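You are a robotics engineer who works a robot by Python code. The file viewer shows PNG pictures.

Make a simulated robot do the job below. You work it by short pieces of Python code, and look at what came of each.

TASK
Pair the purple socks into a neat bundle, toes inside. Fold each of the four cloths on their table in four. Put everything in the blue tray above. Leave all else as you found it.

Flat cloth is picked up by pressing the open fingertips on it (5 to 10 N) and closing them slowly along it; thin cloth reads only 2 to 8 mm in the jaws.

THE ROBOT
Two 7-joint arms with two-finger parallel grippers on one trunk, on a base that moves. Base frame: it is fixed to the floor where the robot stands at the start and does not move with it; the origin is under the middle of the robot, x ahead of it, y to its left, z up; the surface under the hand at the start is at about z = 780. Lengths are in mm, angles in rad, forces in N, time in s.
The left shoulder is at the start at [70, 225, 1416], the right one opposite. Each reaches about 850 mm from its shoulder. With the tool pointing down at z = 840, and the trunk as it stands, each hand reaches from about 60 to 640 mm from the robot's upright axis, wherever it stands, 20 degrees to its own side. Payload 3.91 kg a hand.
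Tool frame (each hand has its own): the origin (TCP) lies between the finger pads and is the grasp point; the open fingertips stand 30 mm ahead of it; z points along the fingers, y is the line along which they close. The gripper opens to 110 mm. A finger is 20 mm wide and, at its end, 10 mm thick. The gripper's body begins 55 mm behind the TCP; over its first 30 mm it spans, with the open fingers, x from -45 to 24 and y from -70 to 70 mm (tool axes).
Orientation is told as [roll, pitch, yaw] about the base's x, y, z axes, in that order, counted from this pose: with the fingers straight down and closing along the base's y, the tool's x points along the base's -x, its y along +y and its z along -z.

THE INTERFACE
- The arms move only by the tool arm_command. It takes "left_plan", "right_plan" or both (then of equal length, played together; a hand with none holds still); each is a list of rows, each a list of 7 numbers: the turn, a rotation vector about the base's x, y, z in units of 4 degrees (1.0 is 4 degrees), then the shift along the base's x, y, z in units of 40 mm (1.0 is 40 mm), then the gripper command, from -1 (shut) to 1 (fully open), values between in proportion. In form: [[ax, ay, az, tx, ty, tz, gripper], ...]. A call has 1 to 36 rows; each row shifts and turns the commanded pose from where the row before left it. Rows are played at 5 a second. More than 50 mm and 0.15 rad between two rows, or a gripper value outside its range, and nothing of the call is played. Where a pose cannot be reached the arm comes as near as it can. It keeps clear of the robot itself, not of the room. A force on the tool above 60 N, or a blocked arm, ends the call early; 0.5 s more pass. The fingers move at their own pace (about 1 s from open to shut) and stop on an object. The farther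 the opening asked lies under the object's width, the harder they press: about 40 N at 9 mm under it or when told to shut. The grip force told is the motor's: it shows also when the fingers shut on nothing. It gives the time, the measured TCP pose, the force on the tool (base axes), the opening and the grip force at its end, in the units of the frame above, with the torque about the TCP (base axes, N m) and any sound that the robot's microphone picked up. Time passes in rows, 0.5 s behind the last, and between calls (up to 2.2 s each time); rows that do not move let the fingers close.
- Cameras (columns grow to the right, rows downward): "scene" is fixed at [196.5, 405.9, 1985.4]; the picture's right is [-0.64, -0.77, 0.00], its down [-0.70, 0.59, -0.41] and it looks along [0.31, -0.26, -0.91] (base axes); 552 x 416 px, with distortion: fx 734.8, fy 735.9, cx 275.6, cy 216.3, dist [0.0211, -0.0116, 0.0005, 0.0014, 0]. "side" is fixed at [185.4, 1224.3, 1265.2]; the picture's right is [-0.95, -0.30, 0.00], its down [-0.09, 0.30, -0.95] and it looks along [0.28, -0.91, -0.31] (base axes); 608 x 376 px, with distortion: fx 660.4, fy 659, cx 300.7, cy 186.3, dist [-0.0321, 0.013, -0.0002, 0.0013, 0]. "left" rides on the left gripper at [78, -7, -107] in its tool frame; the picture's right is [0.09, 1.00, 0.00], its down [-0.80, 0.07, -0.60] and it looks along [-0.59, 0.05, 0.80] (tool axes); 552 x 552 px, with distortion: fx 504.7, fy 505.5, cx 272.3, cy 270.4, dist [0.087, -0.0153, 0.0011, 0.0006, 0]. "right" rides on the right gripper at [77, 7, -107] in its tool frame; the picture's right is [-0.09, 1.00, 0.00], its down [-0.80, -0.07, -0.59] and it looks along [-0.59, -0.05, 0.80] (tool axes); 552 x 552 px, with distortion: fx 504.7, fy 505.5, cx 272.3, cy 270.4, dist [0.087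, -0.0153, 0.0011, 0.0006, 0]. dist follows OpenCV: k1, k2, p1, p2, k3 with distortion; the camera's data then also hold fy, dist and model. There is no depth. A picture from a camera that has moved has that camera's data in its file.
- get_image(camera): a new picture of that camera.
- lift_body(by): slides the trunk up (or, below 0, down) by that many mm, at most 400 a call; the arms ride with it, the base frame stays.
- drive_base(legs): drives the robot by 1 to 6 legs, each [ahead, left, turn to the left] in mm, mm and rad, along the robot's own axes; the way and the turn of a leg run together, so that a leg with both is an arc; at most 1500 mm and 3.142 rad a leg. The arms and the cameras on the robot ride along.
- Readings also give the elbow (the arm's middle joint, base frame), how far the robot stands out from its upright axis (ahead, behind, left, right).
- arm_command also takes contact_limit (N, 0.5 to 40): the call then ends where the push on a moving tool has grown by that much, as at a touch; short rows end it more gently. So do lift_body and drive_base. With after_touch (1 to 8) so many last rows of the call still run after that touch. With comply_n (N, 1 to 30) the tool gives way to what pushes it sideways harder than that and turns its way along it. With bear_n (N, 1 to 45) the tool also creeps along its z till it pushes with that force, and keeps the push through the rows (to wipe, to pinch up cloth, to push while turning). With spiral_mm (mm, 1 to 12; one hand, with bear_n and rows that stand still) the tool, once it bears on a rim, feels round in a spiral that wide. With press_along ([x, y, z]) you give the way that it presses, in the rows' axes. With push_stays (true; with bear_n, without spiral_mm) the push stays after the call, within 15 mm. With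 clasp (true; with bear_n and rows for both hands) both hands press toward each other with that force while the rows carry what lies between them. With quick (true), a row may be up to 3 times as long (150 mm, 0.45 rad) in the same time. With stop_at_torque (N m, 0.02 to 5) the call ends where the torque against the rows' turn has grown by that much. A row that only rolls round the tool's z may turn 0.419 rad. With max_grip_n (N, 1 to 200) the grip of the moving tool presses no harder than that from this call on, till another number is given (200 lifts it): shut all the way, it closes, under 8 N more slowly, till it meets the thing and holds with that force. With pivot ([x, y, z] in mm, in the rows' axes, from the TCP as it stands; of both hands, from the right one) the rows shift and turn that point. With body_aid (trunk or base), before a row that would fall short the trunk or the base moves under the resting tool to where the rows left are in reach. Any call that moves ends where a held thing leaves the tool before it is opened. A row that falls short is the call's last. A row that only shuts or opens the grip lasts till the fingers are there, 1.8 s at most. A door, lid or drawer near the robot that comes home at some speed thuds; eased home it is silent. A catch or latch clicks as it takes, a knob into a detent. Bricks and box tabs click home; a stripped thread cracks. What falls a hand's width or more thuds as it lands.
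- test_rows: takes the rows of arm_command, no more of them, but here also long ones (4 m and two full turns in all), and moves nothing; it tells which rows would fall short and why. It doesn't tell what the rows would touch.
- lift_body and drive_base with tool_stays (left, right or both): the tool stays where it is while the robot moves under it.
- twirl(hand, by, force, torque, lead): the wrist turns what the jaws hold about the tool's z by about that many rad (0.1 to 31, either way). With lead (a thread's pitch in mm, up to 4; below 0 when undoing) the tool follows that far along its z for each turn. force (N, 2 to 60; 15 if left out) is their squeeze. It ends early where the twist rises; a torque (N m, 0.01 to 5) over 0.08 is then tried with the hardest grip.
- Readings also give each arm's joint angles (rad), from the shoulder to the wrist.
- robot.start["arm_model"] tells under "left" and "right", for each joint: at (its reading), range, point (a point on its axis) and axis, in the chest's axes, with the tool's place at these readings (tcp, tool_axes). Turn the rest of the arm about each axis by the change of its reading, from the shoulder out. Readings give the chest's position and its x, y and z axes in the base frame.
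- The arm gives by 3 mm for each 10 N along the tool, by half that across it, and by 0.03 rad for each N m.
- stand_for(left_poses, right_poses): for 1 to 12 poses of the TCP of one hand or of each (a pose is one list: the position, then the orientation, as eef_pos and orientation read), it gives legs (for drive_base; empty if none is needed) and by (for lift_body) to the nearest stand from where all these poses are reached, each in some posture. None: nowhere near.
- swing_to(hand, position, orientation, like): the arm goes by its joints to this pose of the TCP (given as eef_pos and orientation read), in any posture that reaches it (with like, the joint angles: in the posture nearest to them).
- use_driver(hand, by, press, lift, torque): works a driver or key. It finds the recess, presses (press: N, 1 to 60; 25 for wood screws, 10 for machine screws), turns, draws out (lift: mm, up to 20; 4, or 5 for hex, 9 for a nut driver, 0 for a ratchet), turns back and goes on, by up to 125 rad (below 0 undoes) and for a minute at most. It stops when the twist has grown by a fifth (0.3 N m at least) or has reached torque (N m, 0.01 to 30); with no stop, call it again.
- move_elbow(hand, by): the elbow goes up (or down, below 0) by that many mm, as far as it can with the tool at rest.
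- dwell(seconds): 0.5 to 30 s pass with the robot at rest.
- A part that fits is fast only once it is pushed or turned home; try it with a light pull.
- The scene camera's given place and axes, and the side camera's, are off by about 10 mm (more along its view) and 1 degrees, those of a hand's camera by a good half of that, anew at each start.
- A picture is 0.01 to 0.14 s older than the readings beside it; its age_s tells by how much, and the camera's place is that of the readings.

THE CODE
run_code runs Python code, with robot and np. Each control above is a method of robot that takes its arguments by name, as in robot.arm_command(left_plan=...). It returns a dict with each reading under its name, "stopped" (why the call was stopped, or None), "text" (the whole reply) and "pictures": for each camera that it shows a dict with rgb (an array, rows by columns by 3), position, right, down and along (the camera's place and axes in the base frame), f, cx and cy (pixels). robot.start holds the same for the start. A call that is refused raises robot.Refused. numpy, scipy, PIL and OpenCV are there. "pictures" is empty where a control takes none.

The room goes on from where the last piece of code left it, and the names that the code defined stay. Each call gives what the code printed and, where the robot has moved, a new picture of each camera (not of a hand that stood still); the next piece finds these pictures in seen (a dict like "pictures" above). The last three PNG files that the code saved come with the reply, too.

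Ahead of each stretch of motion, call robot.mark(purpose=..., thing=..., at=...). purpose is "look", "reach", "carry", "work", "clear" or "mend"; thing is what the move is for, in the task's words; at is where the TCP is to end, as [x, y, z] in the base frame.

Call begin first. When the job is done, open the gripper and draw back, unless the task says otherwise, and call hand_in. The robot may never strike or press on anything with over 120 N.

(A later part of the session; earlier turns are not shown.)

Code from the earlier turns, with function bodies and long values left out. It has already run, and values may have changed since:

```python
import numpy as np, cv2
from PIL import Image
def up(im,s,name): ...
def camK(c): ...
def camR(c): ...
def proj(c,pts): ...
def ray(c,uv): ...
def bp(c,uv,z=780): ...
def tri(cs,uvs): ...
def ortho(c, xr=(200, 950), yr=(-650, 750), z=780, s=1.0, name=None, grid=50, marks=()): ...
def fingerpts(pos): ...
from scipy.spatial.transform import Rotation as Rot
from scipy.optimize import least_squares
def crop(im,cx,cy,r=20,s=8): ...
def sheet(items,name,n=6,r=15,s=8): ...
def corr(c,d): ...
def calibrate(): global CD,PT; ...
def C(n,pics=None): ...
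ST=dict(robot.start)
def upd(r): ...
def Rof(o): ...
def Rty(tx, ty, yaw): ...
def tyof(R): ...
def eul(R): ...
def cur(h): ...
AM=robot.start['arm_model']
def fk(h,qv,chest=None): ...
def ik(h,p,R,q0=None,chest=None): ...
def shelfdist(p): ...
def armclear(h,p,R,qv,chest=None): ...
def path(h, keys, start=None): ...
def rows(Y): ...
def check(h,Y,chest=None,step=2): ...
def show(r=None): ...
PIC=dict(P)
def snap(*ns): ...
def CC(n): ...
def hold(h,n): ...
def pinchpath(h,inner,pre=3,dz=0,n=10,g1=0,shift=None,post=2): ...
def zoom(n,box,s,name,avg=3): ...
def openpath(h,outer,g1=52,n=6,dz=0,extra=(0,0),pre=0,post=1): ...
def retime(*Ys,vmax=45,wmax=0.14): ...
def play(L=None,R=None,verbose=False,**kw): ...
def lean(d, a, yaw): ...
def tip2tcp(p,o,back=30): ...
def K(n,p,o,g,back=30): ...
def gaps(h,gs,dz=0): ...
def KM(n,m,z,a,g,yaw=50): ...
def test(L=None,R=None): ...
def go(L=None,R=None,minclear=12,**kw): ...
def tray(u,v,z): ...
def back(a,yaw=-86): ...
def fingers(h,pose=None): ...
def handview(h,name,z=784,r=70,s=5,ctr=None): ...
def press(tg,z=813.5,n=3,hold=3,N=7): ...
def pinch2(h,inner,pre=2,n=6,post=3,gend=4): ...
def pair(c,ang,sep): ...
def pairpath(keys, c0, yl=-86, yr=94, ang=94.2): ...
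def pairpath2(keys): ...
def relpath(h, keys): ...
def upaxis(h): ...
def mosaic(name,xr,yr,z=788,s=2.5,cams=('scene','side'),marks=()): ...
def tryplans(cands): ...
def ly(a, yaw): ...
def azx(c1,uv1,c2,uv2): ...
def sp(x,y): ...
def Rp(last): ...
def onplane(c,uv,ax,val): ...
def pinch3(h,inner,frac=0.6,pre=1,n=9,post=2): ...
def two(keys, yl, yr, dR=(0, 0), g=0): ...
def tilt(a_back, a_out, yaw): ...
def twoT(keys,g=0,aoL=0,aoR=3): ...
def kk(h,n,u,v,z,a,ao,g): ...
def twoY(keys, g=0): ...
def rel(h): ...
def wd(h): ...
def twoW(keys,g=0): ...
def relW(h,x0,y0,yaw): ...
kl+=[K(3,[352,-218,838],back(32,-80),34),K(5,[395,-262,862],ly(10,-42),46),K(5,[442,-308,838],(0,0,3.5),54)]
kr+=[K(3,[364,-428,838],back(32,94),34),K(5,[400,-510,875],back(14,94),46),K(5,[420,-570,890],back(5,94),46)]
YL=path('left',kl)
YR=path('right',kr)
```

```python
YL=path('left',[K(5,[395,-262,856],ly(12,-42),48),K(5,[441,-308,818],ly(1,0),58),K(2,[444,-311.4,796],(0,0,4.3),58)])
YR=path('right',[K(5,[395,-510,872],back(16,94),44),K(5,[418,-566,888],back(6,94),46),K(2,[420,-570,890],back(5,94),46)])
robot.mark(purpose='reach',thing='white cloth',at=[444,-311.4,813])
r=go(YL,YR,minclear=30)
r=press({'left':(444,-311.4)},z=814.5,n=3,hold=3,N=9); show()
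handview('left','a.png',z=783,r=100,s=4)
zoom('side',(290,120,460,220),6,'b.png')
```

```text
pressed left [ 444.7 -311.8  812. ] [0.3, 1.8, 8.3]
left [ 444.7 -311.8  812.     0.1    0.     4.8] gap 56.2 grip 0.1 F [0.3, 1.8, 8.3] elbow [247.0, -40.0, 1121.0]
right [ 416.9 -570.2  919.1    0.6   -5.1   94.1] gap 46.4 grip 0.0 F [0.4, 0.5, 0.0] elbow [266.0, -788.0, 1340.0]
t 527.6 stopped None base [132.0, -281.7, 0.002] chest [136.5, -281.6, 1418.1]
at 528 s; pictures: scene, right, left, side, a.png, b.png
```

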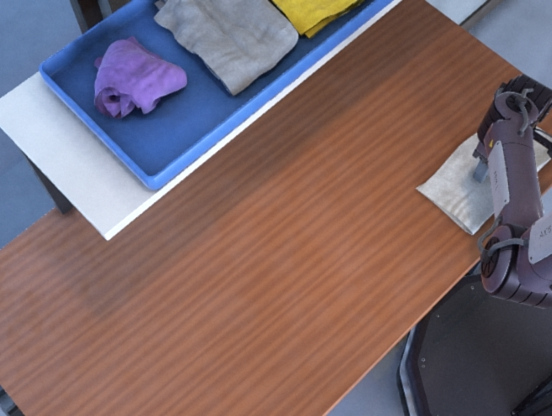

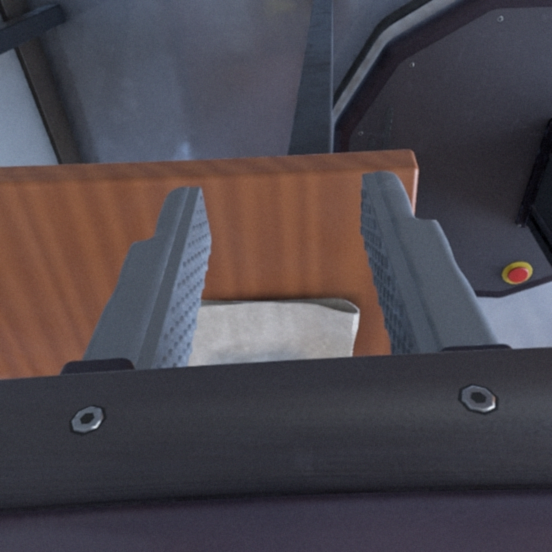

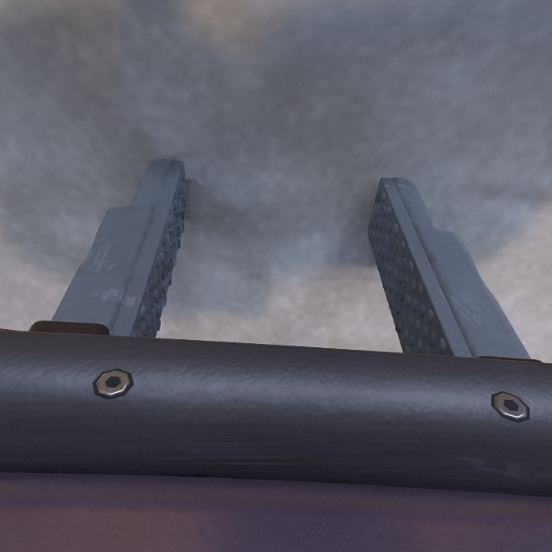

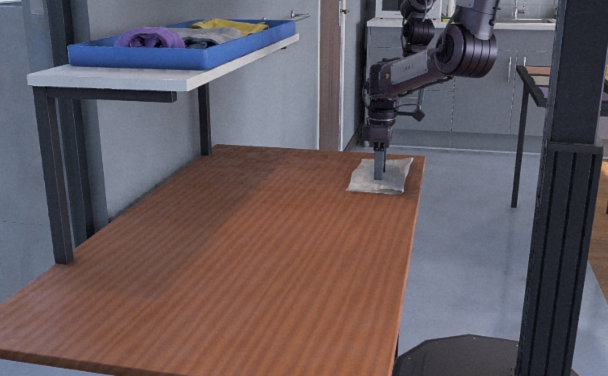

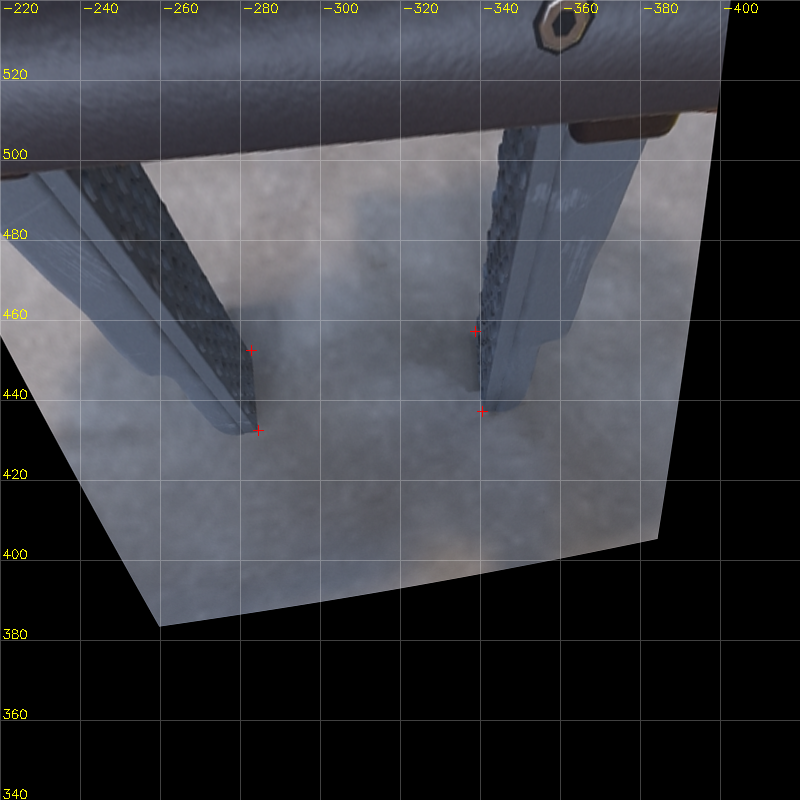

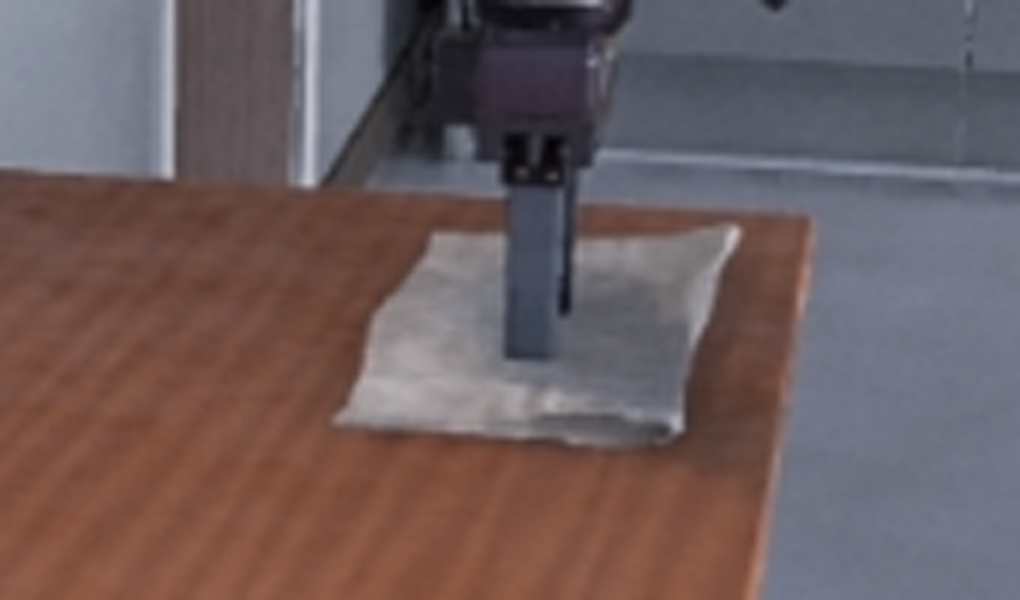

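```python
robot.mark(purpose='work',thing='white cloth',at=[444.7,-311.8,812])
YL=pinch3('left',[0,1],frac=0,n=10)
r=play(YL,None,bear_n=9); show()
zoom('side',(290,120,460,220),6,'b.png'); zoom('scene',(400,80,552,250),5,'a.png'); snap('right')
```

```text
left [ 444.7 -313.2  814.    -0.4   -0.1    4.5] gap 6.6 grip 22.6 F [-1.3, -1.1, 10.0] elbow [246.0, -40.0, 1121.0]
right [ 416.3 -570.3  919.4    0.6   -5.1   94.1] gap 46.4 grip 0.0 F [0.3, 0.5, -0.1] elbow [266.0, -788.0, 1340.0]
t 532.8 stopped None base [132.0, -281.7, 0.002] chest [135.7, -282.1, 1418.2]
at 533 s; pictures: scene, left, side, b.png, a.png
```

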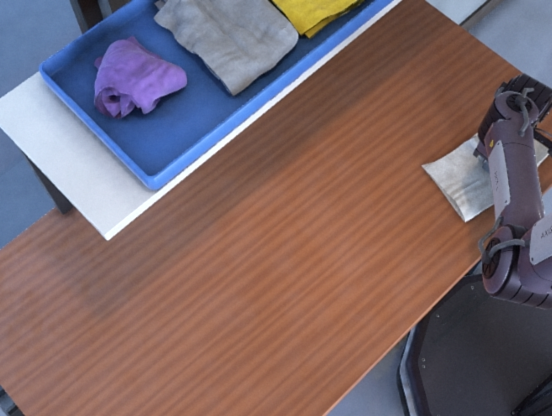

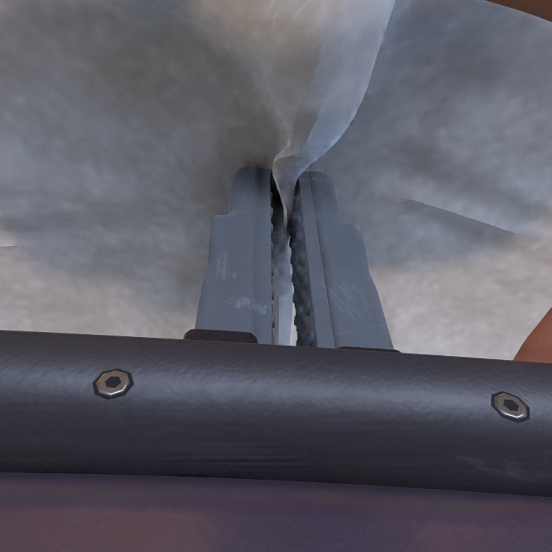

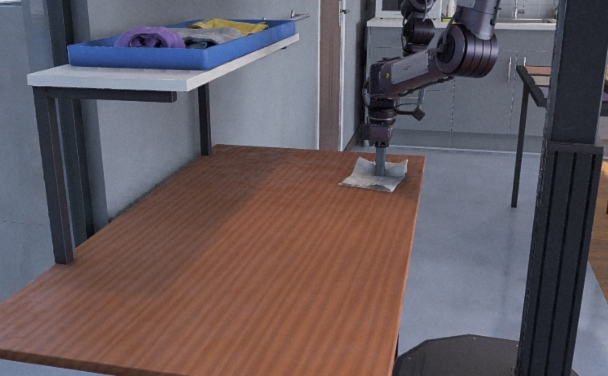

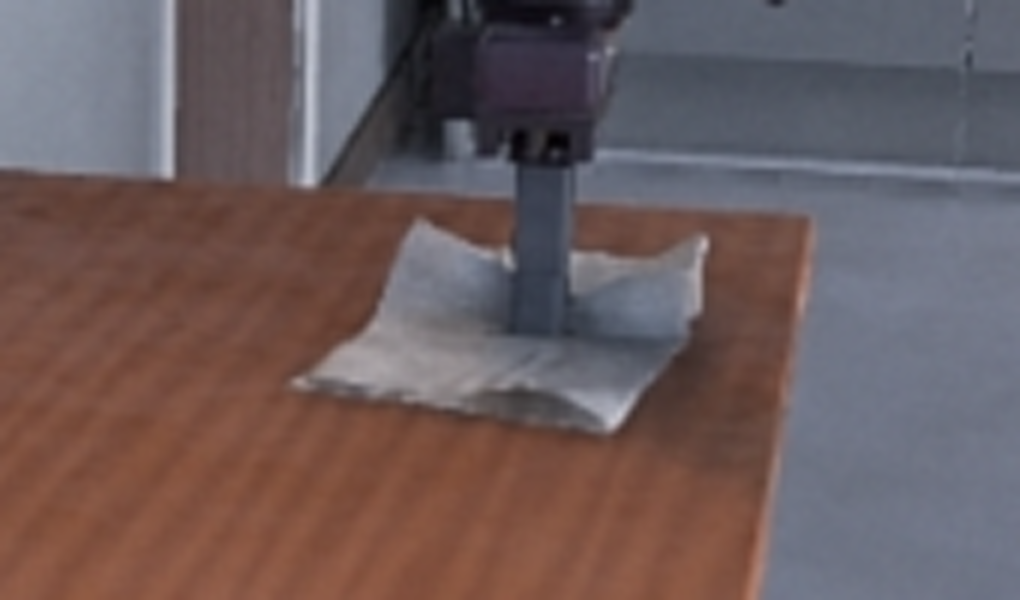

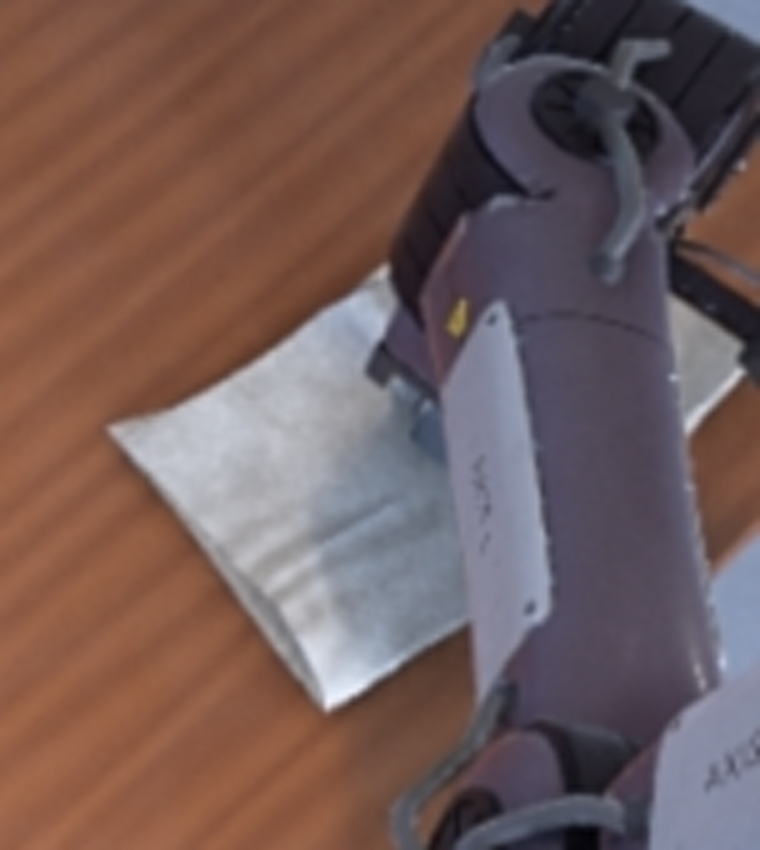

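```python
print(bp(CC('scene'),[(400+108/5,80+428/5),(400+328/5,80+712/5)],z=783).round(1))
mosaic('c.png',(340,540),(-470,-150),z=783,s=2.0,cams=('scene','right'))
s=cur('left')
YL=path('left',[(2,s[0],s[1],822,0,0,4.5,0),(4,s[0]+1,s[1],885,0,0,4.5,0),(3,s[0]+8,s[1]+3,945,0,0,0,0),(6,500,-270,1100,0,0,-42,0),K(7,tray(-90,480,1225),back(4,-86),0)])
print(test(YL)); check('left',YL)
robot.mark(purpose='carry',thing='white cloth',at=[float(x) for x in YL[-1][:3]])
print(YL[-1])
```

```text
[[ 527.  -218.   783. ]
 [ 394.7 -197.4  783. ]]
every row is in reach
left ik err max 85.3 shelf clearance [201, 198, 191, 184, 180, 172, 140, 114, 100, 105, 128, 159, 159] q [ 0.24 -0.08 -0.45  2.16 -0.   -1.98 -1.05]
[ 576.82 -235.64 1254.93    0.29   -3.99  -86.      0.  ]
at 533 s; pictures: scene, side, c.png
```

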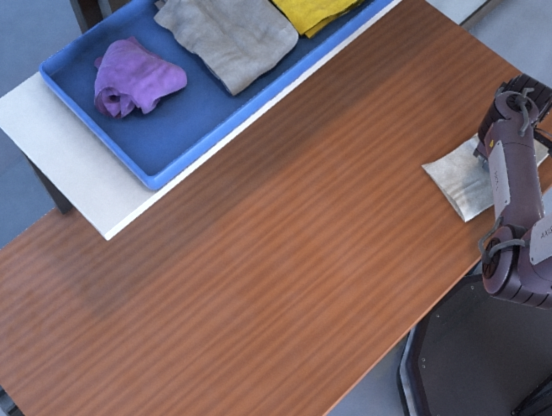

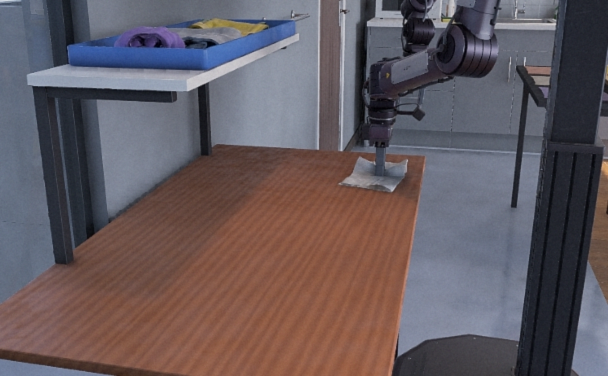

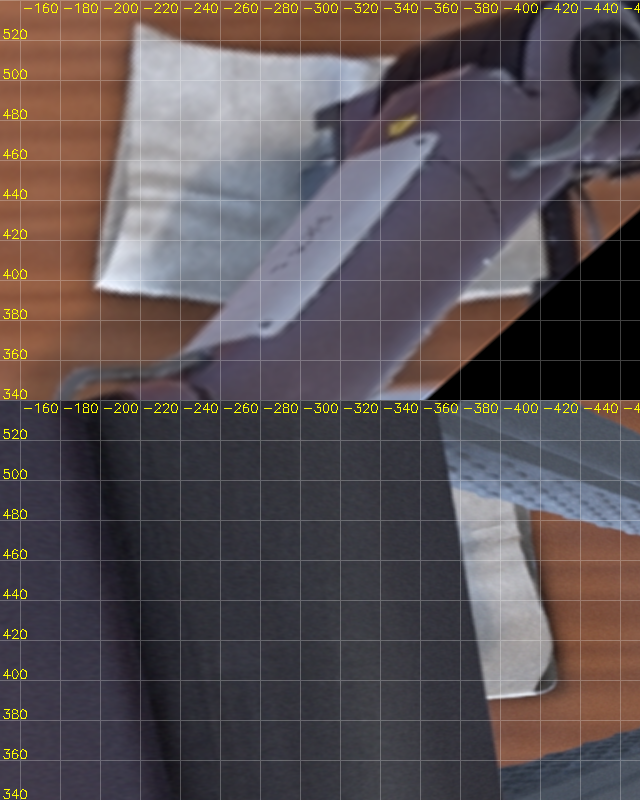

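```python
s=cur('left')
YL=path('left',[(2,s[0],s[1],822,0,0,4.5,0),(4,s[0]+1,s[1],885,0,0,4.5,0),(4,s[0]+8,s[1]+3,955,0,0,2,0)])
robot.mark(purpose='work',thing='white cloth',at=[float(x) for x in YL[-1][:3]])
r=go(YL,None,minclear=30,max_grip_n=25); show()
zoom('side',(300,90,470,210),6,'b.png'); zoom('scene',(400,80,552,250),5,'a.png'); snap('right')
Image.fromarray(PIC['right']['rgb']).save('c.png')
```

```text
left [ 452.1 -307.7  950.7    0.6   -0.1    2.2] gap 3.5 grip 23.6 F [1.1, 0.0, -1.1] elbow [191.0, -74.0, 1119.0]
right [ 416.7 -570.4  919.3    0.6   -5.1   94.1] gap 46.4 grip 0.1 F [0.0, -0.6, 0.7] elbow [266.0, -788.0, 1340.0]
t 535.2 stopped None base [132.0, -281.7, 0.002] chest [136.8, -282.2, 1418.1]
at 536 s; pictures: scene, left, side, b.png, a.png, c.png
```

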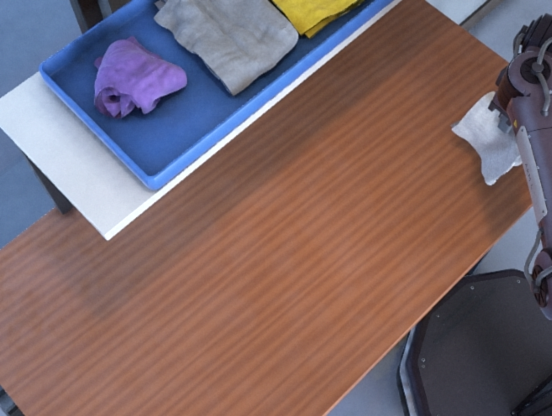

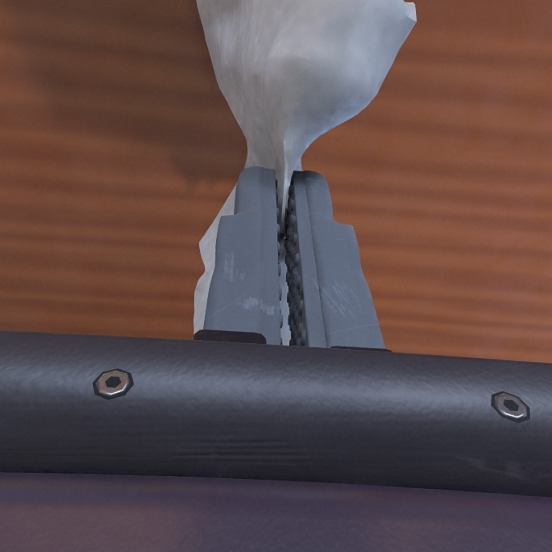

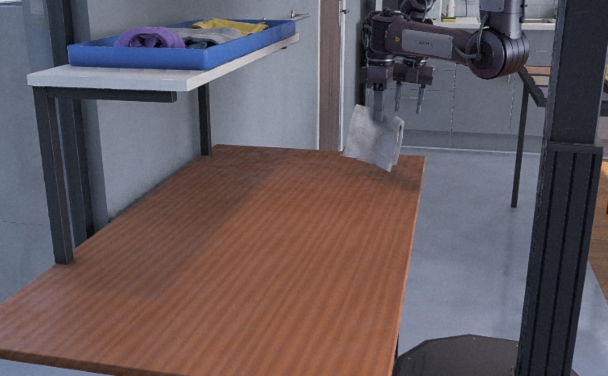

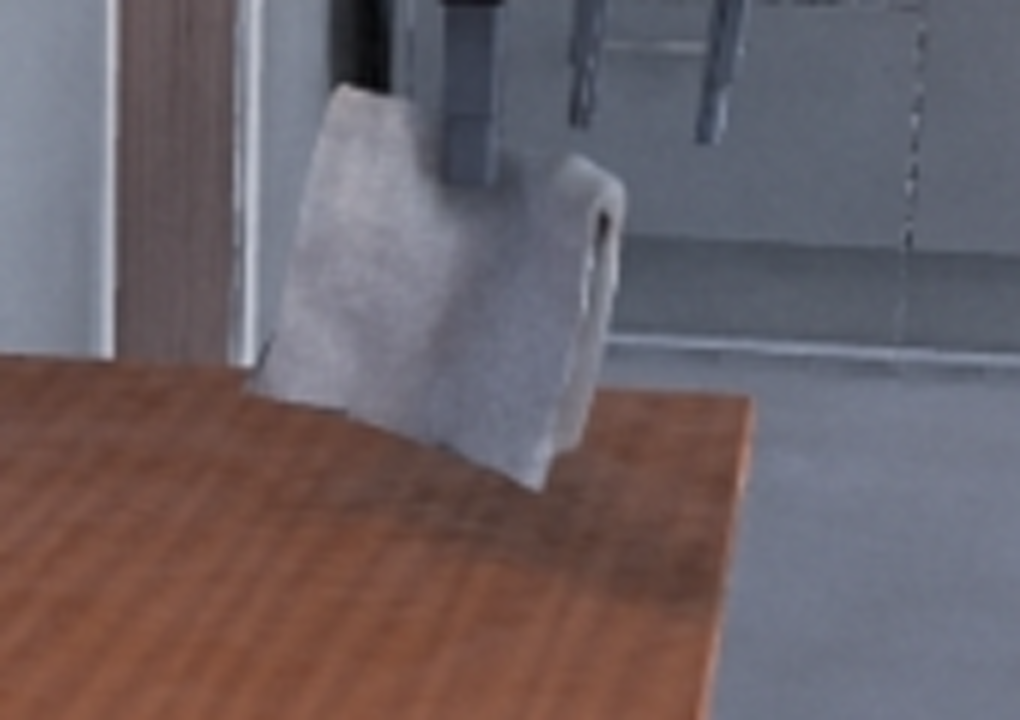

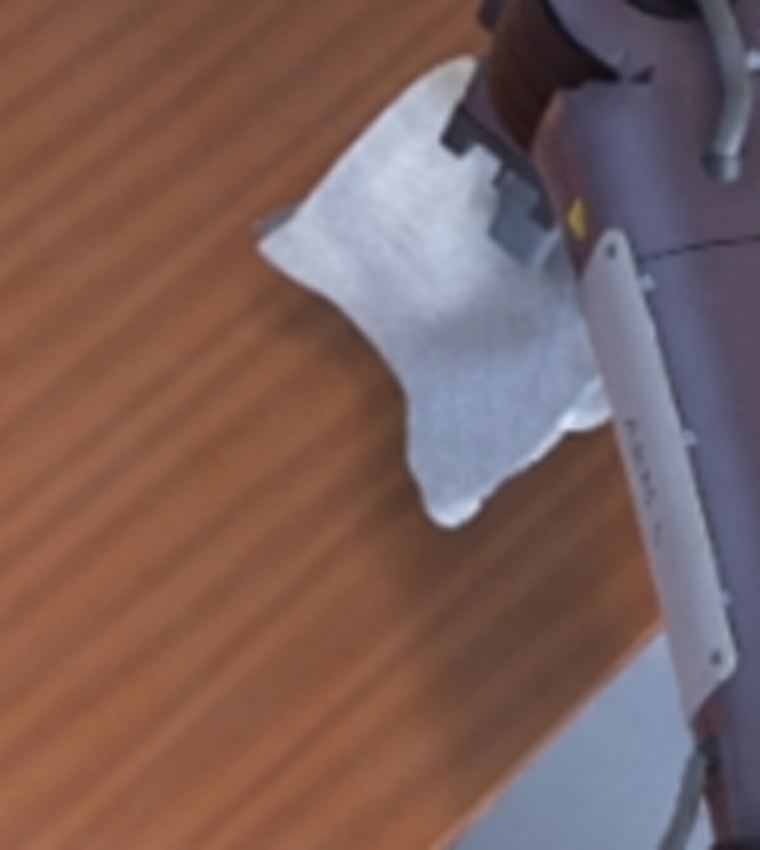

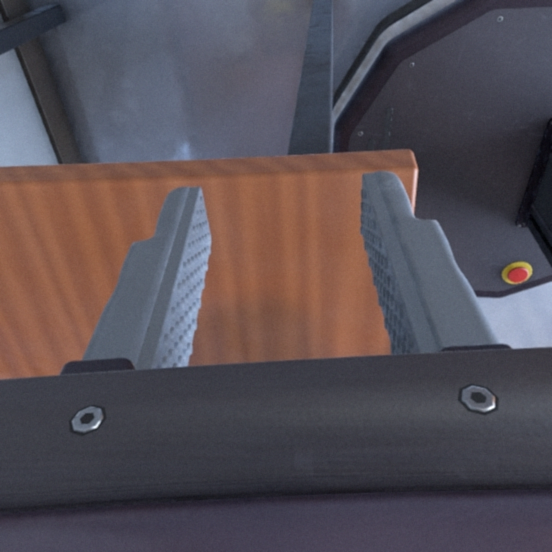

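```python
print(tri([CC('side'),CC('scene')],[(300+252/6,90+392/6),(400+260/5,80+246/5)]))
print(tri([CC('side'),CC('scene')],[(300+540/6,90+490/6),(400+448/5,80+527/5)]))
print(tri([CC('side'),CC('scene')],[(300+345/6,90+86/6),(400+470/5,80+58/5)]))
Y1=path('left',[(5,495,-285,1080,0,0,-32,0),kk('left',8,-85,515,1222,5,-11,0)])
Y2=path('left',[kk('left',2,-35,515,1194,6,-11,0),kk('left',3,40,515,1178,7,-11,0),kk('left',3,106,515,1166,8,-11,0),kk('left',3,134,515,1142,8,-11,0)],start=Y1[-1])
print(test(Y1)); print(test(np.vstack([Y1,Y2[1:]])))
print(Y1[-1],Y2[-1])
```

```text
(array([ 532.03, -287.33,  832.19]), [np.float64(0.17321877662896226), np.float64(0.17321877662892937)])
(array([ 412.7 , -270.74,  806.38]), [np.float64(1.4151027849066082), np.float64(1.415102784906595)])
(array([ 503.77, -320.41,  953.02]), [np.float64(0.48547493652345713), np.float64(0.48547493652333745)])
left hand would fall short: row 4, 5, 6, 7, 8, 9, 10, 11, 12, 13 (row 4: the arm would meet the robot's body; short by 27.0 mm and 0.122 rad; another posture of the arm reaches the last pose; with body_aid the robot looks for a place from which the rows are in reach)
left hand would fall short: row 4, 5, 6, 7, 8, 9, 10, 11, 12, 13, 14, 19, 20, 21, 22 (row 4: the arm would meet the robot's body; short by 24.0 mm and 0.105 rad; another posture of the arm reaches the last pose; with body_aid the robot looks for a place from which the rows are in reach)
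[ 584.31 -275.9  1251.34   11.31   -4.12  -86.      0.  ] [ 801.19 -259.94 1171.17   11.48   -7.08  -86.      0.  ]
at 536 s; pictures: scene, side
```

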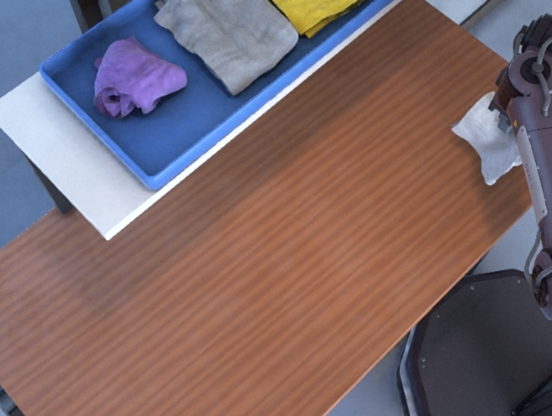

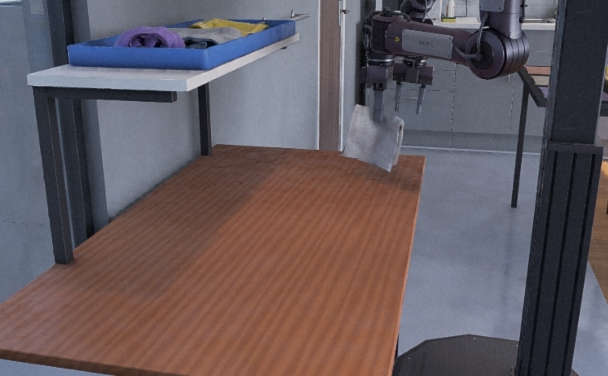

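```python
print(ST['left_joint angles'])
def trial(keys,name):
    Y1=path('left',keys+[kk('left',6,-85,515,1222,5,-11,0)])
    Y2=path('left',[kk('left',2,-35,515,1194,6,-11,0),kk('left',3,40,515,1178,7,-11,0),kk('left',3,106,515,1166,8,-11,0),kk('left',3,134,515,1142,8,-11,0)],start=Y1[-1])
    print(name,len(retime(Y1)[0]),'|',test(Y1)[:220],'|',test(np.vstack([Y1,Y2[1:]]))[:220]); return Y1,Y2
T={}
T[1]=trial([(6,520,-250,990,0,0,-45,0),(6,555,-220,1110,0,0,-86,0)],'a')
T[2]=trial([(6,530,-280,975,0,0,-45,0),(6,565,-260,1080,4,0,-86,0)],'b')
T[3]=trial([(6,520,-200,1000,0,0,-45,0),(6,555,-150,1130,0,0,-86,0)],'c')
T[4]=trial([(6,530,-260,1020,-5,0,-30,0),(6,560,-230,1150,-6,0,-60,0)],'d')
T[5]=trial([(8,520,-280,965,0,0,-70,0),(6,555,-250,1090,0,0,-86,0)],'e')
```

```text
[-0.094, -0.028, -0.618, 1.747, -0.635, -1.716, 1.281]
a 20 | left hand would fall short: row 4, 5, 6, 7, 8, 9, 10, 11, 12, 13, 15, 16, 17, 18, 19 (row 4: the arm would meet the robot's body; short by 7.0 mm and 0.052 rad; another posture of the arm reaches the last pose; with body | left hand would fall short: row 4, 5, 6, 7, 8, 9, 10, 11, 12, 13, 15, 16, 17, 18, 19 (row 4: the arm would meet the robot's body; short by 8.0 mm and 0.07 rad; another posture of the arm reaches the last pose; with body_
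b 20 | left hand would fall short: row 5, 6, 7, 8, 9, 10, 11, 12, 13, 14, 15, 16, 17, 18, 19 (row 5: the arm would meet the robot's body; short by 6.0 mm and 0.052 rad; another posture of the arm reaches the last pose; with bod | left hand would fall short: row 5, 6, 7, 8, 9, 10, 11, 12, 13, 14, 15, 16, 17, 18, 19 (row 5: the arm would meet the robot's body; short by 7.0 mm and 0.07 rad; another posture of the arm reaches the last pose; with body
c 20 | left hand would fall short: row 4, 5, 6, 7, 8, 9, 10, 11, 12, 13, 15, 16, 18, 19 (row 4: the arm would meet the robot's body; short by 18.0 mm and 0.105 rad; another posture of the arm reaches the last pose; with body_ai | left hand would fall short: row 4, 5, 6, 7, 8, 9, 10, 11, 12, 13, 15, 16, 19, 23, 24, 25, 26, 27, 29 (row 4: the arm would meet the robot's body; short by 18.0 mm and 0.105 rad; another posture of the arm reaches the las
d 19 | left hand would fall short: row 5, 6, 7, 8, 9, 10, 11, 12, 13, 14, 15, 16, 17, 18 (row 5: the arm would meet the robot's body; short by 19.0 mm and 0.087 rad; another posture of the arm reaches the last pose; with body_a | left hand would fall short: row 5, 6, 7, 8, 9, 10, 11, 12, 13, 14, 15, 16, 17, 18, 19, 23, 24, 25, 26, 27 (row 5: the arm would meet the robot's body; short by 16.0 mm and 0.087 rad; another posture of the arm reaches th
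e 23 | left hand would fall short: row 7, 8, 9, 10, 11, 12, 13, 14, 15, 16, 17, 18, 19, 20, 21, 22 (row 7: the arm would meet the robot's body; short by 9.0 mm and 0.14 rad; another posture of the arm reaches the last pose; wit | left hand would fall short: row 7, 8, 9, 10, 11, 12, 13, 14, 15, 16, 17, 18, 19, 20, 21, 22 (row 7: the arm would meet the robot's body; short by 9.0 mm and 0.14 rad; another posture of the arm reaches the last pose; wit
at 536 s; pictures: scene, side
```

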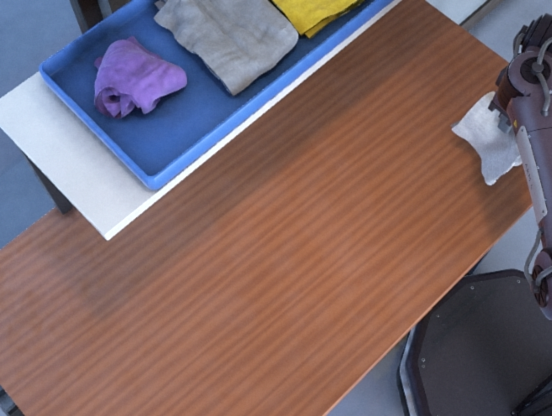

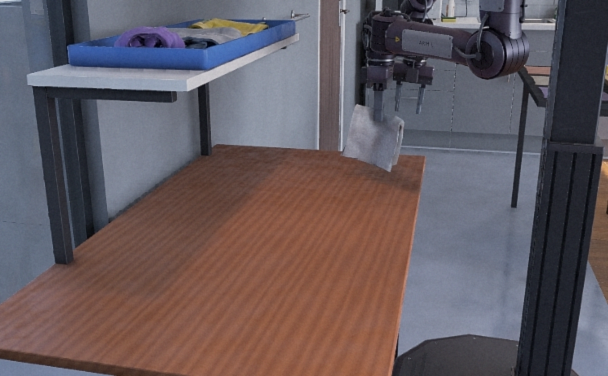

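```python
q0=np.array(ST['left_joint angles'])
goal=np.array(kk('left',1,-95,515,1225,5,-11,0)[1:]); Rg=Rty(*goal[3:6])
for like in ([2.31,0.57,-2.04,1.91,-1.22,0.08,1.37],[1.6,0.7,-1.7,1.9,-1.0,-0.6,0.8],[1.2,0.6,-1.4,2.0,-0.9,-1.0,0.5]):
    q1,e=ik('left',goal[:3],Rg,like); print('q1',q1.round(2),'err',round(e,1),'elbow',fk('left',q1)[2][3].round())
    for t in np.linspace(0,1,7):
        q=q0+(q1-q0)*t; p,R,pts=fk('left',q); print('   ',p.round(),np.round(tyof(R)),'clear',round(armclear('left',p,R,q)))
def trial2(keys,name):
    Y1=path('left',keys)
    print(name,'|',test(Y1)[:160])
trial2([(6,500,-270,1100,0,0,-42,0),K(7,tray(-90,480,1225),back(4,-86),0)],'orig')
trial2([(6,500,-270,1100,0,0,-42,0),kk('left',7,-90,515,1225,4,-11,0)],'orig2')
trial2([(6,500,-270,1100,0,0,-10,0),kk('left',7,-90,515,1225,4,-11,0)],'late turn')
trial2([(6,520,-270,1150,0,5,0,0),(4,560,-270,1240,0,5,-30,0),kk('left',7,-90,515,1225,4,-11,0)],'late turn2')
```

```text
q1 [ 2.16  0.05 -1.93  1.65 -1.42  0.48  1.55] err 0.0 elbow [ 456.  -63. 1580.]
    [ 449. -309.  952.] [ 1. -0.  2.] clear 183
    [ 536. -427. 1058.] [-21. -21. -19.] clear 107
    [ 533. -510. 1144.] [-39. -23. -48.] clear 115
    [ 501. -529. 1170.] [-42. -12. -77.] clear 150
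    [ 499. -481. 1162.] [-28.  -4. -95.] clear 144
    [ 537. -385. 1180.] [ -7.  -4. -98.] clear 122
    [ 574. -277. 1254.] [ 11.  -4. -86.] clear 158
q1 [ 2.15  0.05 -1.92  1.64 -1.44  0.47  1.55] err 0.0 elbow [ 458.  -62. 1577.]
    [ 449. -309.  952.] [ 1. -0.  2.] clear 183
    [ 535. -426. 1057.] [-20. -21. -19.] clear 107
    [ 534. -507. 1142.] [-39. -23. -48.] clear 113
    [ 503. -527. 1168.] [-42. -12. -77.] clear 148
    [ 501. -479. 1162.] [-28.  -5. -95.] clear 142
    [ 538. -384. 1180.] [ -7.  -4. -98.] clear 121
    [ 574. -277. 1254.] [ 11.  -4. -86.] clear 158
q1 [ 2.15  0.05 -1.92  1.64 -1.44  0.47  1.55] err 0.0 elbow [ 458.  -62. 1577.]
    [ 449. -309.  952.] [ 1. -0.  2.] clear 183
    [ 535. -426. 1057.] [-20. -21. -19.] clear 107
    [ 534. -507. 1142.] [-39. -23. -48.] clear 113
    [ 503. -527. 1168.] [-42. -12. -77.] clear 148
    [ 501. -479. 1162.] [-28.  -5. -95.] clear 142
    [ 538. -384. 1180.] [ -7.  -4. -98.] clear 121
    [ 574. -277. 1254.] [ 11.  -4. -86.] clear 158
orig | left hand would fall short: row 3, 4, 5, 6, 7, 8, 9, 10, 11, 12, 13 (row 3: the arm would meet the robot's body; short by 9.0 mm and 0.035 rad; another posture 
orig2 | left hand would fall short: row 3, 4, 5, 6, 7, 8, 9, 10, 11, 12, 13 (row 3: the arm would meet the robot's body; short by 7.0 mm and 0.035 rad; another posture 
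late turn | left hand would fall short: row 5, 6, 7, 8, 9, 10, 11, 12, 13, 14, 15, 16, 17 (row 5: joint 6 at its end (1 is at the shoulder); short by 8.0 mm and 0.017 rad; 
late turn2 | left hand would fall short: row 3, 4, 5, 6, 7, 8, 9, 10, 11, 12, 13, 14, 15, 16, 17, 18 (row 3: joint 6 at its end (1 is at the shoulder); short by 10.0 mm and
at 536 s; pictures: scene, side
```

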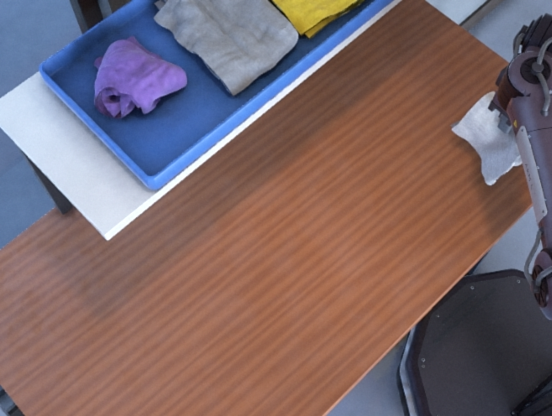

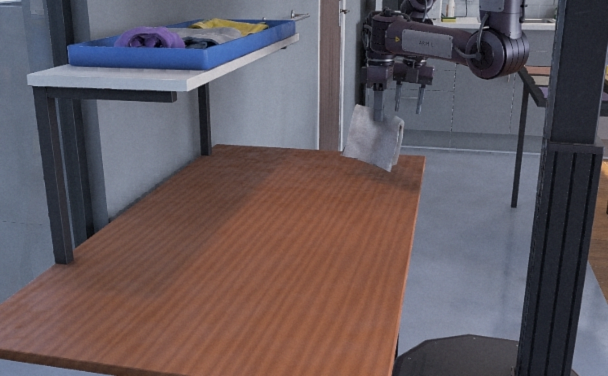

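```python
robot.mark(purpose='carry',thing='white cloth',at=[584,-276,1251])
r=upd(robot.move_elbow(hand='left',by=190)); print(r['stopped']); show(); print(ST['left_joint angles'])
Y1=path('left',[(5,500,-285,1080,2,0,-36,0),kk('left',8,-85,515,1222,5,-11,0)])
Y2=path('left',[kk('left',2,-35,515,1194,6,-11,0),kk('left',3,40,515,1178,7,-11,0),kk('left',3,106,515,1166,8,-11,0),kk('left',3,134,515,1142,8,-11,0)],start=Y1[-1])
print(test(Y1)); print(test(np.vstack([Y1,Y2[1:]]))); check('left',np.vstack([Y1,Y2[1:]]))
```

```text
None
left [ 452.  -307.7  950.7    0.6   -0.1    2.3] gap 3.5 grip 23.3 F [0.7, 0.1, -0.9] elbow [191.0, -74.0, 1119.0]
right [ 416.7 -570.3  919.3    0.6   -5.1   94.1] gap 46.4 grip 0.1 F [0.0, -0.5, 0.8] elbow [266.0, -788.0, 1340.0]
t 536.7 stopped None base [132.0, -281.7, 0.002] chest [136.9, -282.0, 1418.2]
[-0.094, -0.026, -0.62, 1.747, -0.635, -1.716, 1.283]
left hand would fall short: row 4, 5, 6, 7, 8, 9, 10, 11, 12, 13, 14 (row 4: the arm would meet the robot's body; short by 26.0 mm and 0.122 rad; another posture of the arm reaches the last pose; with body_aid the robot looks for a place from which the rows are in reach)
left hand would fall short: row 3, 4, 5, 6, 7, 8, 9, 10, 11, 12, 13, 14, 20, 21, 22, 23, 24 (row 3: the arm would meet the robot's body; short by 9.0 mm and 0.035 rad; another posture of the arm reaches the last pose; with body_aid the robot looks for a place from which the rows are in reach)
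left ik err max 89.7 shelf clearance [179, 145, 116, 97, 94, 111, 137, 130, 110, 92, 82, 78, 69, 69] q [ 1.04 -0.25 -0.41  0.77 -0.   -1.79 -1.08]
at 537 s; pictures: scene, side
```

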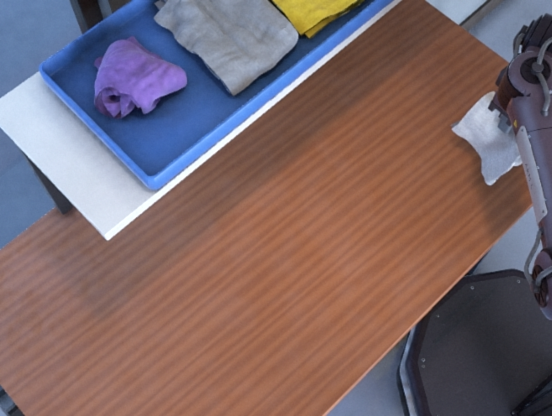

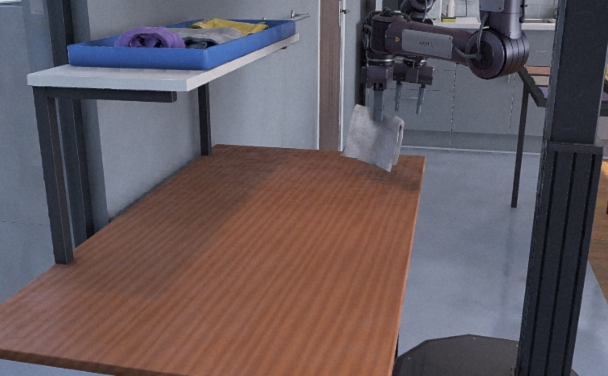

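```python
print(r['text'][-500:])
def ikE(h,p,R,q0,elb,w=0.05):
    rg=np.array(AM[h]['range']); lo,hi=rg[:,0]+.05,rg[:,1]-.05
    def f(qv):
        a,b,pts=fk(h,qv); return np.r_[a-p,200*Rot.from_matrix(b@R.T).as_rotvec(),w*(pts[3]-elb)]
    s=least_squares(f,np.clip(q0,lo+1e-3,hi-1e-3),bounds=(lo,hi),max_nfev=200); return s.x,np.linalg.norm(s.fun[:6])
q0=np.array(ST['left_joint angles'])
for pose,elb in (((490,-285,1030,0,0,-30),(300,100,1200)),((500,-280,1060,0,0,-45),(330,120,1250)),((500,-280,1060,0,0,-45),(380,120,1330)),((480,-290,1000,0,0,-20),(280,60,1160)),((520,-270,1110,0,0,-60),(380,120,1350))):
    Rg=Rty(*pose[3:]); q1,e=ikE('left',np.array(pose[:3],float),Rg,q0,np.array(elb))
    print(pose,'q1',q1.round(2),'err',round(e,1),'elbow',fk('left',q1)[2][3].round())
    for t in (0.25,0.5,0.75):
        q=q0+(q1-q0)*t; p,R,pts=fk('left',q); print('   ',p.round(),np.round(tyof(R)),'clear',round(armclear('left',p,R,q)))
```

```text
9, -0.004, 1.642]
right_wrist_force: [0.0, -0.5, 0.8]
right_ft_torque: [0.16, -0.02, 0.2]
right_finger_gap: 46.4
right_finger_force: 0.1
right_joint angles: [0.653, 1.302, -1.515, 2.054, -0.77, -0.593, 0.415]
right_elbow: [266.0, -788.0, 1340.0]
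trunk travel left (down, up): [-913.0, 27.0]
robot x, y, heading: [132.0, -281.7, 0.002]
stands out: [360.0, 260.0, 290.0, 580.0]
chest position: [136.9, -282.0, 1418.2]
chest axes: [[1.0, 0.0024, -0.0023], [-0.0024, 1.0, 0.0018], [0.0023, -0.0018, 1.0]]
(490, -285, 1030, 0, 0, -30) q1 [ 0.21  0.15 -0.97  1.87  0.73 -1.96 -0.26] err 1.0 elbow [ 275.  -30. 1129.]
    [ 473. -301.  974.] [ 3. -2. -6.] clear 156
    [ 487. -294.  995.] [  4.  -2. -13.] clear 132
    [ 492. -288. 1014.] [  3.  -1. -21.] clear 119
(500, -280, 1060, 0, 0, -45) q1 [ 0.07  0.04 -0.73  1.95  0.21 -1.96 -0.25] err 7.4 elbow [ 239.  -58. 1121.]
    [ 472. -299.  977.] [ 2. -2. -9.] clear 154
    [ 487. -291. 1004.] [  2.  -2. -21.] clear 126
    [ 497. -284. 1031.] [  1.  -2. -33.] clear 109
(500, -280, 1060, 0, 0, -45) q1 [ 0.08  0.05 -0.74  1.95  0.24 -1.96 -0.27] err 7.7 elbow [ 242.  -55. 1121.]
    [ 472. -299.  978.] [ 2. -2. -9.] clear 153
    [ 488. -290. 1004.] [  3.  -2. -21.] clear 126
    [ 497. -284. 1031.] [  2.  -2. -33.] clear 108
(480, -290, 1000, 0, 0, -20) q1 [ 0.31  0.17 -1.16  1.76  1.15 -1.95 -0.33] err 0.3 elbow [ 300.  -26. 1137.]
    [ 472. -307.  969.] [ 4. -1. -3.] clear 159
    [ 483. -302.  984.] [ 5. -1. -9.] clear 140
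    [ 484. -296.  995.] [  4.   0. -14.] clear 132
(520, -270, 1110, 0, 0, -60) q1 [ 0.06 -0.01 -0.62  2.04  0.07 -1.96 -0.49] err 31.4 elbow [ 237.  -71. 1121.]
    [ 478. -298.  986.] [  1.  -3. -13.] clear 144
    [ 500. -288. 1022.] [  0.  -5. -28.] clear 111
    [ 514. -279. 1059.] [ -1.  -6. -44.] clear 92
at 537 s; pictures: none, as the robot has not moved
```

```python
res=[]
qs=[np.array([0.6,0.7,-1.3,1.9,-0.9,-0.9,0.9]),np.array([0.9,1.0,-1.6,2.0,-0.8,-0.6,0.9])]
for pos in ((500,-230,1030),(520,-200,1080),(480,-200,1000),(540,-180,1150),(530,-250,1050)):
  for yaw in (-45,-86):
    for elb in ((260,110,1180),(300,170,1260),(360,170,1380)):
        Rg=Rty(0,0,yaw); q1,e=ikE('left',np.array(pos,float),Rg,qs[0],np.array(elb))
        if e>1.5: continue
        dev=0;tl=0;cl=999;zmin=9999
        for t in np.linspace(0,1,9):
            q=q0+(q1-q0)*t; p,R,pts=fk('left',q); p0=cur('left')[:3]
            d=np.array(pos)-p0; dev=max(dev,np.linalg.norm(np.cross(p-p0,d))/np.linalg.norm(d)); tl=max(tl,np.degrees(np.arccos(-R[2,2]))); cl=min(cl,armclear('left',p,R,q)); zmin=min(zmin,p[2])
        res.append((pos,yaw,q1)); print(len(res)-1,pos,yaw,q1.round(2),fk('left',q1)[2][3].round(),'dev %.0f tilt %.0f clear %.0f zmin %.0f'%(dev,tl,cl,zmin))
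```

```text
code182:11: RuntimeWarning: invalid value encountered in arccos
  d=np.array(pos)-p0; dev=max(dev,np.linalg.norm(np.cross(p-p0,d))/np.linalg.norm(d)); tl=max(tl,np.degrees(np.arccos(-R[2,2]))); cl=min(cl,armclear('left',p,R,q)); zmin=min(zmin,p[2])
0 (500, -230, 1030) -45 [ 1.28  0.44 -1.67  1.86 -1.42 -0.32  2.18] [ 469.   53. 1337.] dev 153 tilt 32 clear 93 zmin 952
1 (500, -230, 1030) -45 [ 1.28  0.44 -1.68  1.85 -1.42 -0.31  2.19] [ 470.   52. 1339.] dev 154 tilt 32 clear 93 zmin 952
2 (500, -230, 1030) -86 [ 1.28  0.44 -1.67  1.86 -1.42 -0.32  1.47] [ 469.   53. 1337.] dev 153 tilt 32 clear 88 zmin 952
3 (500, -230, 1030) -86 [ 1.28  0.44 -1.68  1.85 -1.42 -0.31  1.47] [ 470.   52. 1339.] dev 154 tilt 32 clear 88 zmin 952
4 (520, -200, 1080) -45 [ 1.46  0.54 -1.71  1.94 -1.42 -0.15  2.18] [ 467.   79. 1388.] dev 166 tilt 35 clear 76 zmin 952
5 (520, -200, 1080) -45 [ 1.46  0.54 -1.71  1.94 -1.42 -0.15  2.18] [ 468.   79. 1389.] dev 166 tilt 35 clear 76 zmin 952
6 (520, -200, 1080) -45 [ 1.47  0.53 -1.71  1.94 -1.42 -0.15  2.18] [ 468.   78. 1390.] dev 167 tilt 35 clear 76 zmin 952
7 (520, -200, 1080) -86 [ 1.46  0.54 -1.71  1.94 -1.42 -0.15  1.46] [ 467.   79. 1388.] dev 166 tilt 35 clear 72 zmin 952
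8 (520, -200, 1080) -86 [ 1.46  0.54 -1.71  1.94 -1.42 -0.15  1.46] [ 468.   79. 1389.] dev 166 tilt 35 clear 72 zmin 952
9 (520, -200, 1080) -86 [ 1.47  0.53 -1.71  1.94 -1.42 -0.15  1.46] [ 468.   78. 1390.] dev 167 tilt 35 clear 72 zmin 952
10 (480, -200, 1000) -45 [ 1.12  0.55 -1.61  1.9  -1.42 -0.45  2.1 ] [ 440.   83. 1303.] dev 112 tilt 28 clear 112 zmin 952
11 (480, -200, 1000) -45 [ 1.12  0.55 -1.61  1.9  -1.42 -0.45  2.1 ] [ 441.   83. 1304.] dev 112 tilt 28 clear 112 zmin 952
12 (480, -200, 1000) -45 [ 1.21  0.54 -1.71  1.91 -1.35 -0.4   2.13] [ 451.   80. 1323.] dev 122 tilt 30 clear 112 zmin 952
13 (480, -200, 1000) -86 [ 1.12  0.55 -1.61  1.9  -1.42 -0.45  1.38] [ 440.   83. 1303.] dev 112 tilt 28 clear 108 zmin 952
14 (480, -200, 1000) -86 [ 1.12  0.55 -1.61  1.9  -1.42 -0.45  1.39] [ 441.   83. 1304.] dev 112 tilt 28 clear 108 zmin 952
15 (480, -200, 1000) -86 [ 1.21  0.54 -1.71  1.91 -1.36 -0.4   1.41] [ 451.   80. 1323.] dev 122 tilt 30 clear 108 zmin 952
16 (540, -180, 1150) -45 [ 1.72  0.59 -1.76  1.98 -1.42  0.07  2.17] [ 459.   94. 1455.] dev 184 tilt 39 clear 73 zmin 952
17 (540, -180, 1150) -45 [ 1.72  0.59 -1.76  1.98 -1.42  0.07  2.17] [ 459.   93. 1455.] dev 184 tilt 39 clear 73 zmin 952
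18 (540, -180, 1150) -45 [ 1.73  0.59 -1.76  1.98 -1.42  0.08  2.17] [ 459.   93. 1456.] dev 184 tilt 39 clear 73 zmin 952
19 (540, -180, 1150) -86 [ 1.72  0.59 -1.76  1.98 -1.42  0.07  1.45] [ 459.   94. 1455.] dev 184 tilt 39 clear 75 zmin 952
20 (540, -180, 1150) -86 [ 1.72  0.59 -1.76  1.98 -1.42  0.07  1.45] [ 459.   93. 1455.] dev 184 tilt 39 clear 75 zmin 952
21 (540, -180, 1150) -86 [ 1.73  0.59 -1.76  1.98 -1.42  0.08  1.45] [ 459.   93. 1456.] dev 184 tilt 39 clear 75 zmin 952
22 (530, -250, 1050) -45 [ 1.36  0.36 -1.68  1.75 -1.42 -0.22  2.17] [ 483.   30. 1358.] dev 164 tilt 33 clear 65 zmin 952
23 (530, -250, 1050) -45 [ 1.37  0.36 -1.68  1.75 -1.42 -0.22  2.17] [ 483.   29. 1359.] dev 165 tilt 33 clear 65 zmin 952
24 (530, -250, 1050) -86 [ 1.36  0.36 -1.68  1.75 -1.42 -0.22  1.45] [ 483.   30. 1358.] dev 164 tilt 33 clear 61 zmin 952
25 (530, -250, 1050) -86 [ 1.37  0.36 -1.68  1.75 -1.42 -0.22  1.45] [ 483.   29. 1359.] dev 165 tilt 33 clear 61 zmin 952
at 537 s; pictures: none, as the robot has not moved
```

```python
def trial(keys,name,n=7):
    Y1=path('left',keys+[kk('left',n,-85,515,1222,5,-11,0)])
    Y2=path('left',[kk('left',2,-35,515,1194,6,-11,0),kk('left',3,40,515,1178,7,-11,0),kk('left',3,106,515,1166,8,-11,0),kk('left',3,134,515,1142,8,-11,0)],start=Y1[-1])
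    print(name,len(retime(Y1)[0]),'|',test(Y1)[:130],'|',test(np.vstack([Y1,Y2[1:]]))[:130]); return Y1,Y2
T={}
for i,(tx,ty,x,y,z) in enumerate([(-12,-12,500,-280,965),(-20,-10,500,-280,975),(0,-22,500,-280,975),(-20,-20,510,-280,1000),(-8,-8,520,-270,945),(-25,0,490,-290,985)]):
    T[i]=trial([(6,x,y,z,tx,ty,-40,0),(6,550,-255,1085,tx/2,ty/2,-80,0)],str((tx,ty,x,y,z)))
```

```text
(-12, -12, 500, -280, 965) 21 | every row is in reach | left hand would fall short: row 28, 29, 30, 31 (row 28: the arm would meet the robot's body; short by 7.0 mm and 0.0 rad; another 
(-20, -10, 500, -280, 975) 21 | every row is in reach | left hand would fall short: row 28, 29, 30, 31 (row 28: the arm would meet the robot's body; short by 7.0 mm and 0.0 rad; another 
(0, -22, 500, -280, 975) 21 | left hand would fall short: row 15, 16, 17, 18, 19, 20 (row 15: joint 6 at its end (1 is at the shoulder); short by 18.0 mm and 0. | left hand would fall short: row 15, 16, 17, 18, 19, 20 (row 15: joint 6 at its end (1 is at the shoulder); short by 22.0 mm and 0.
(-20, -20, 510, -280, 1000) 21 | every row is in reach | left hand would fall short: row 28, 29, 30, 31 (row 28: the arm would meet the robot's body; short by 6.0 mm and 0.0 rad; another 
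(-8, -8, 520, -270, 945) 21 | left hand would fall short: row 14, 15, 16, 17, 18, 19, 20 (row 14: joint 6 at its end (1 is at the shoulder); short by 18.0 mm an | left hand would fall short: row 14, 15, 16, 17, 18, 19, 20 (row 14: joint 6 at its end (1 is at the shoulder); short by 23.0 mm an
(-25, 0, 490, -290, 985) 21 | left hand would fall short: row 4, 5, 6, 7, 13, 14, 15, 16, 17, 18, 19, 20 (row 4: the arm would meet the robot's body; short by 9 | left hand would fall short: row 4, 5, 6, 7, 10, 11, 12, 13, 14, 15, 16, 17, 18, 19, 20, 23, 24, 25, 26, 27, 28, 29, 30 (row 4: the
at 537 s; pictures: scene, side
```

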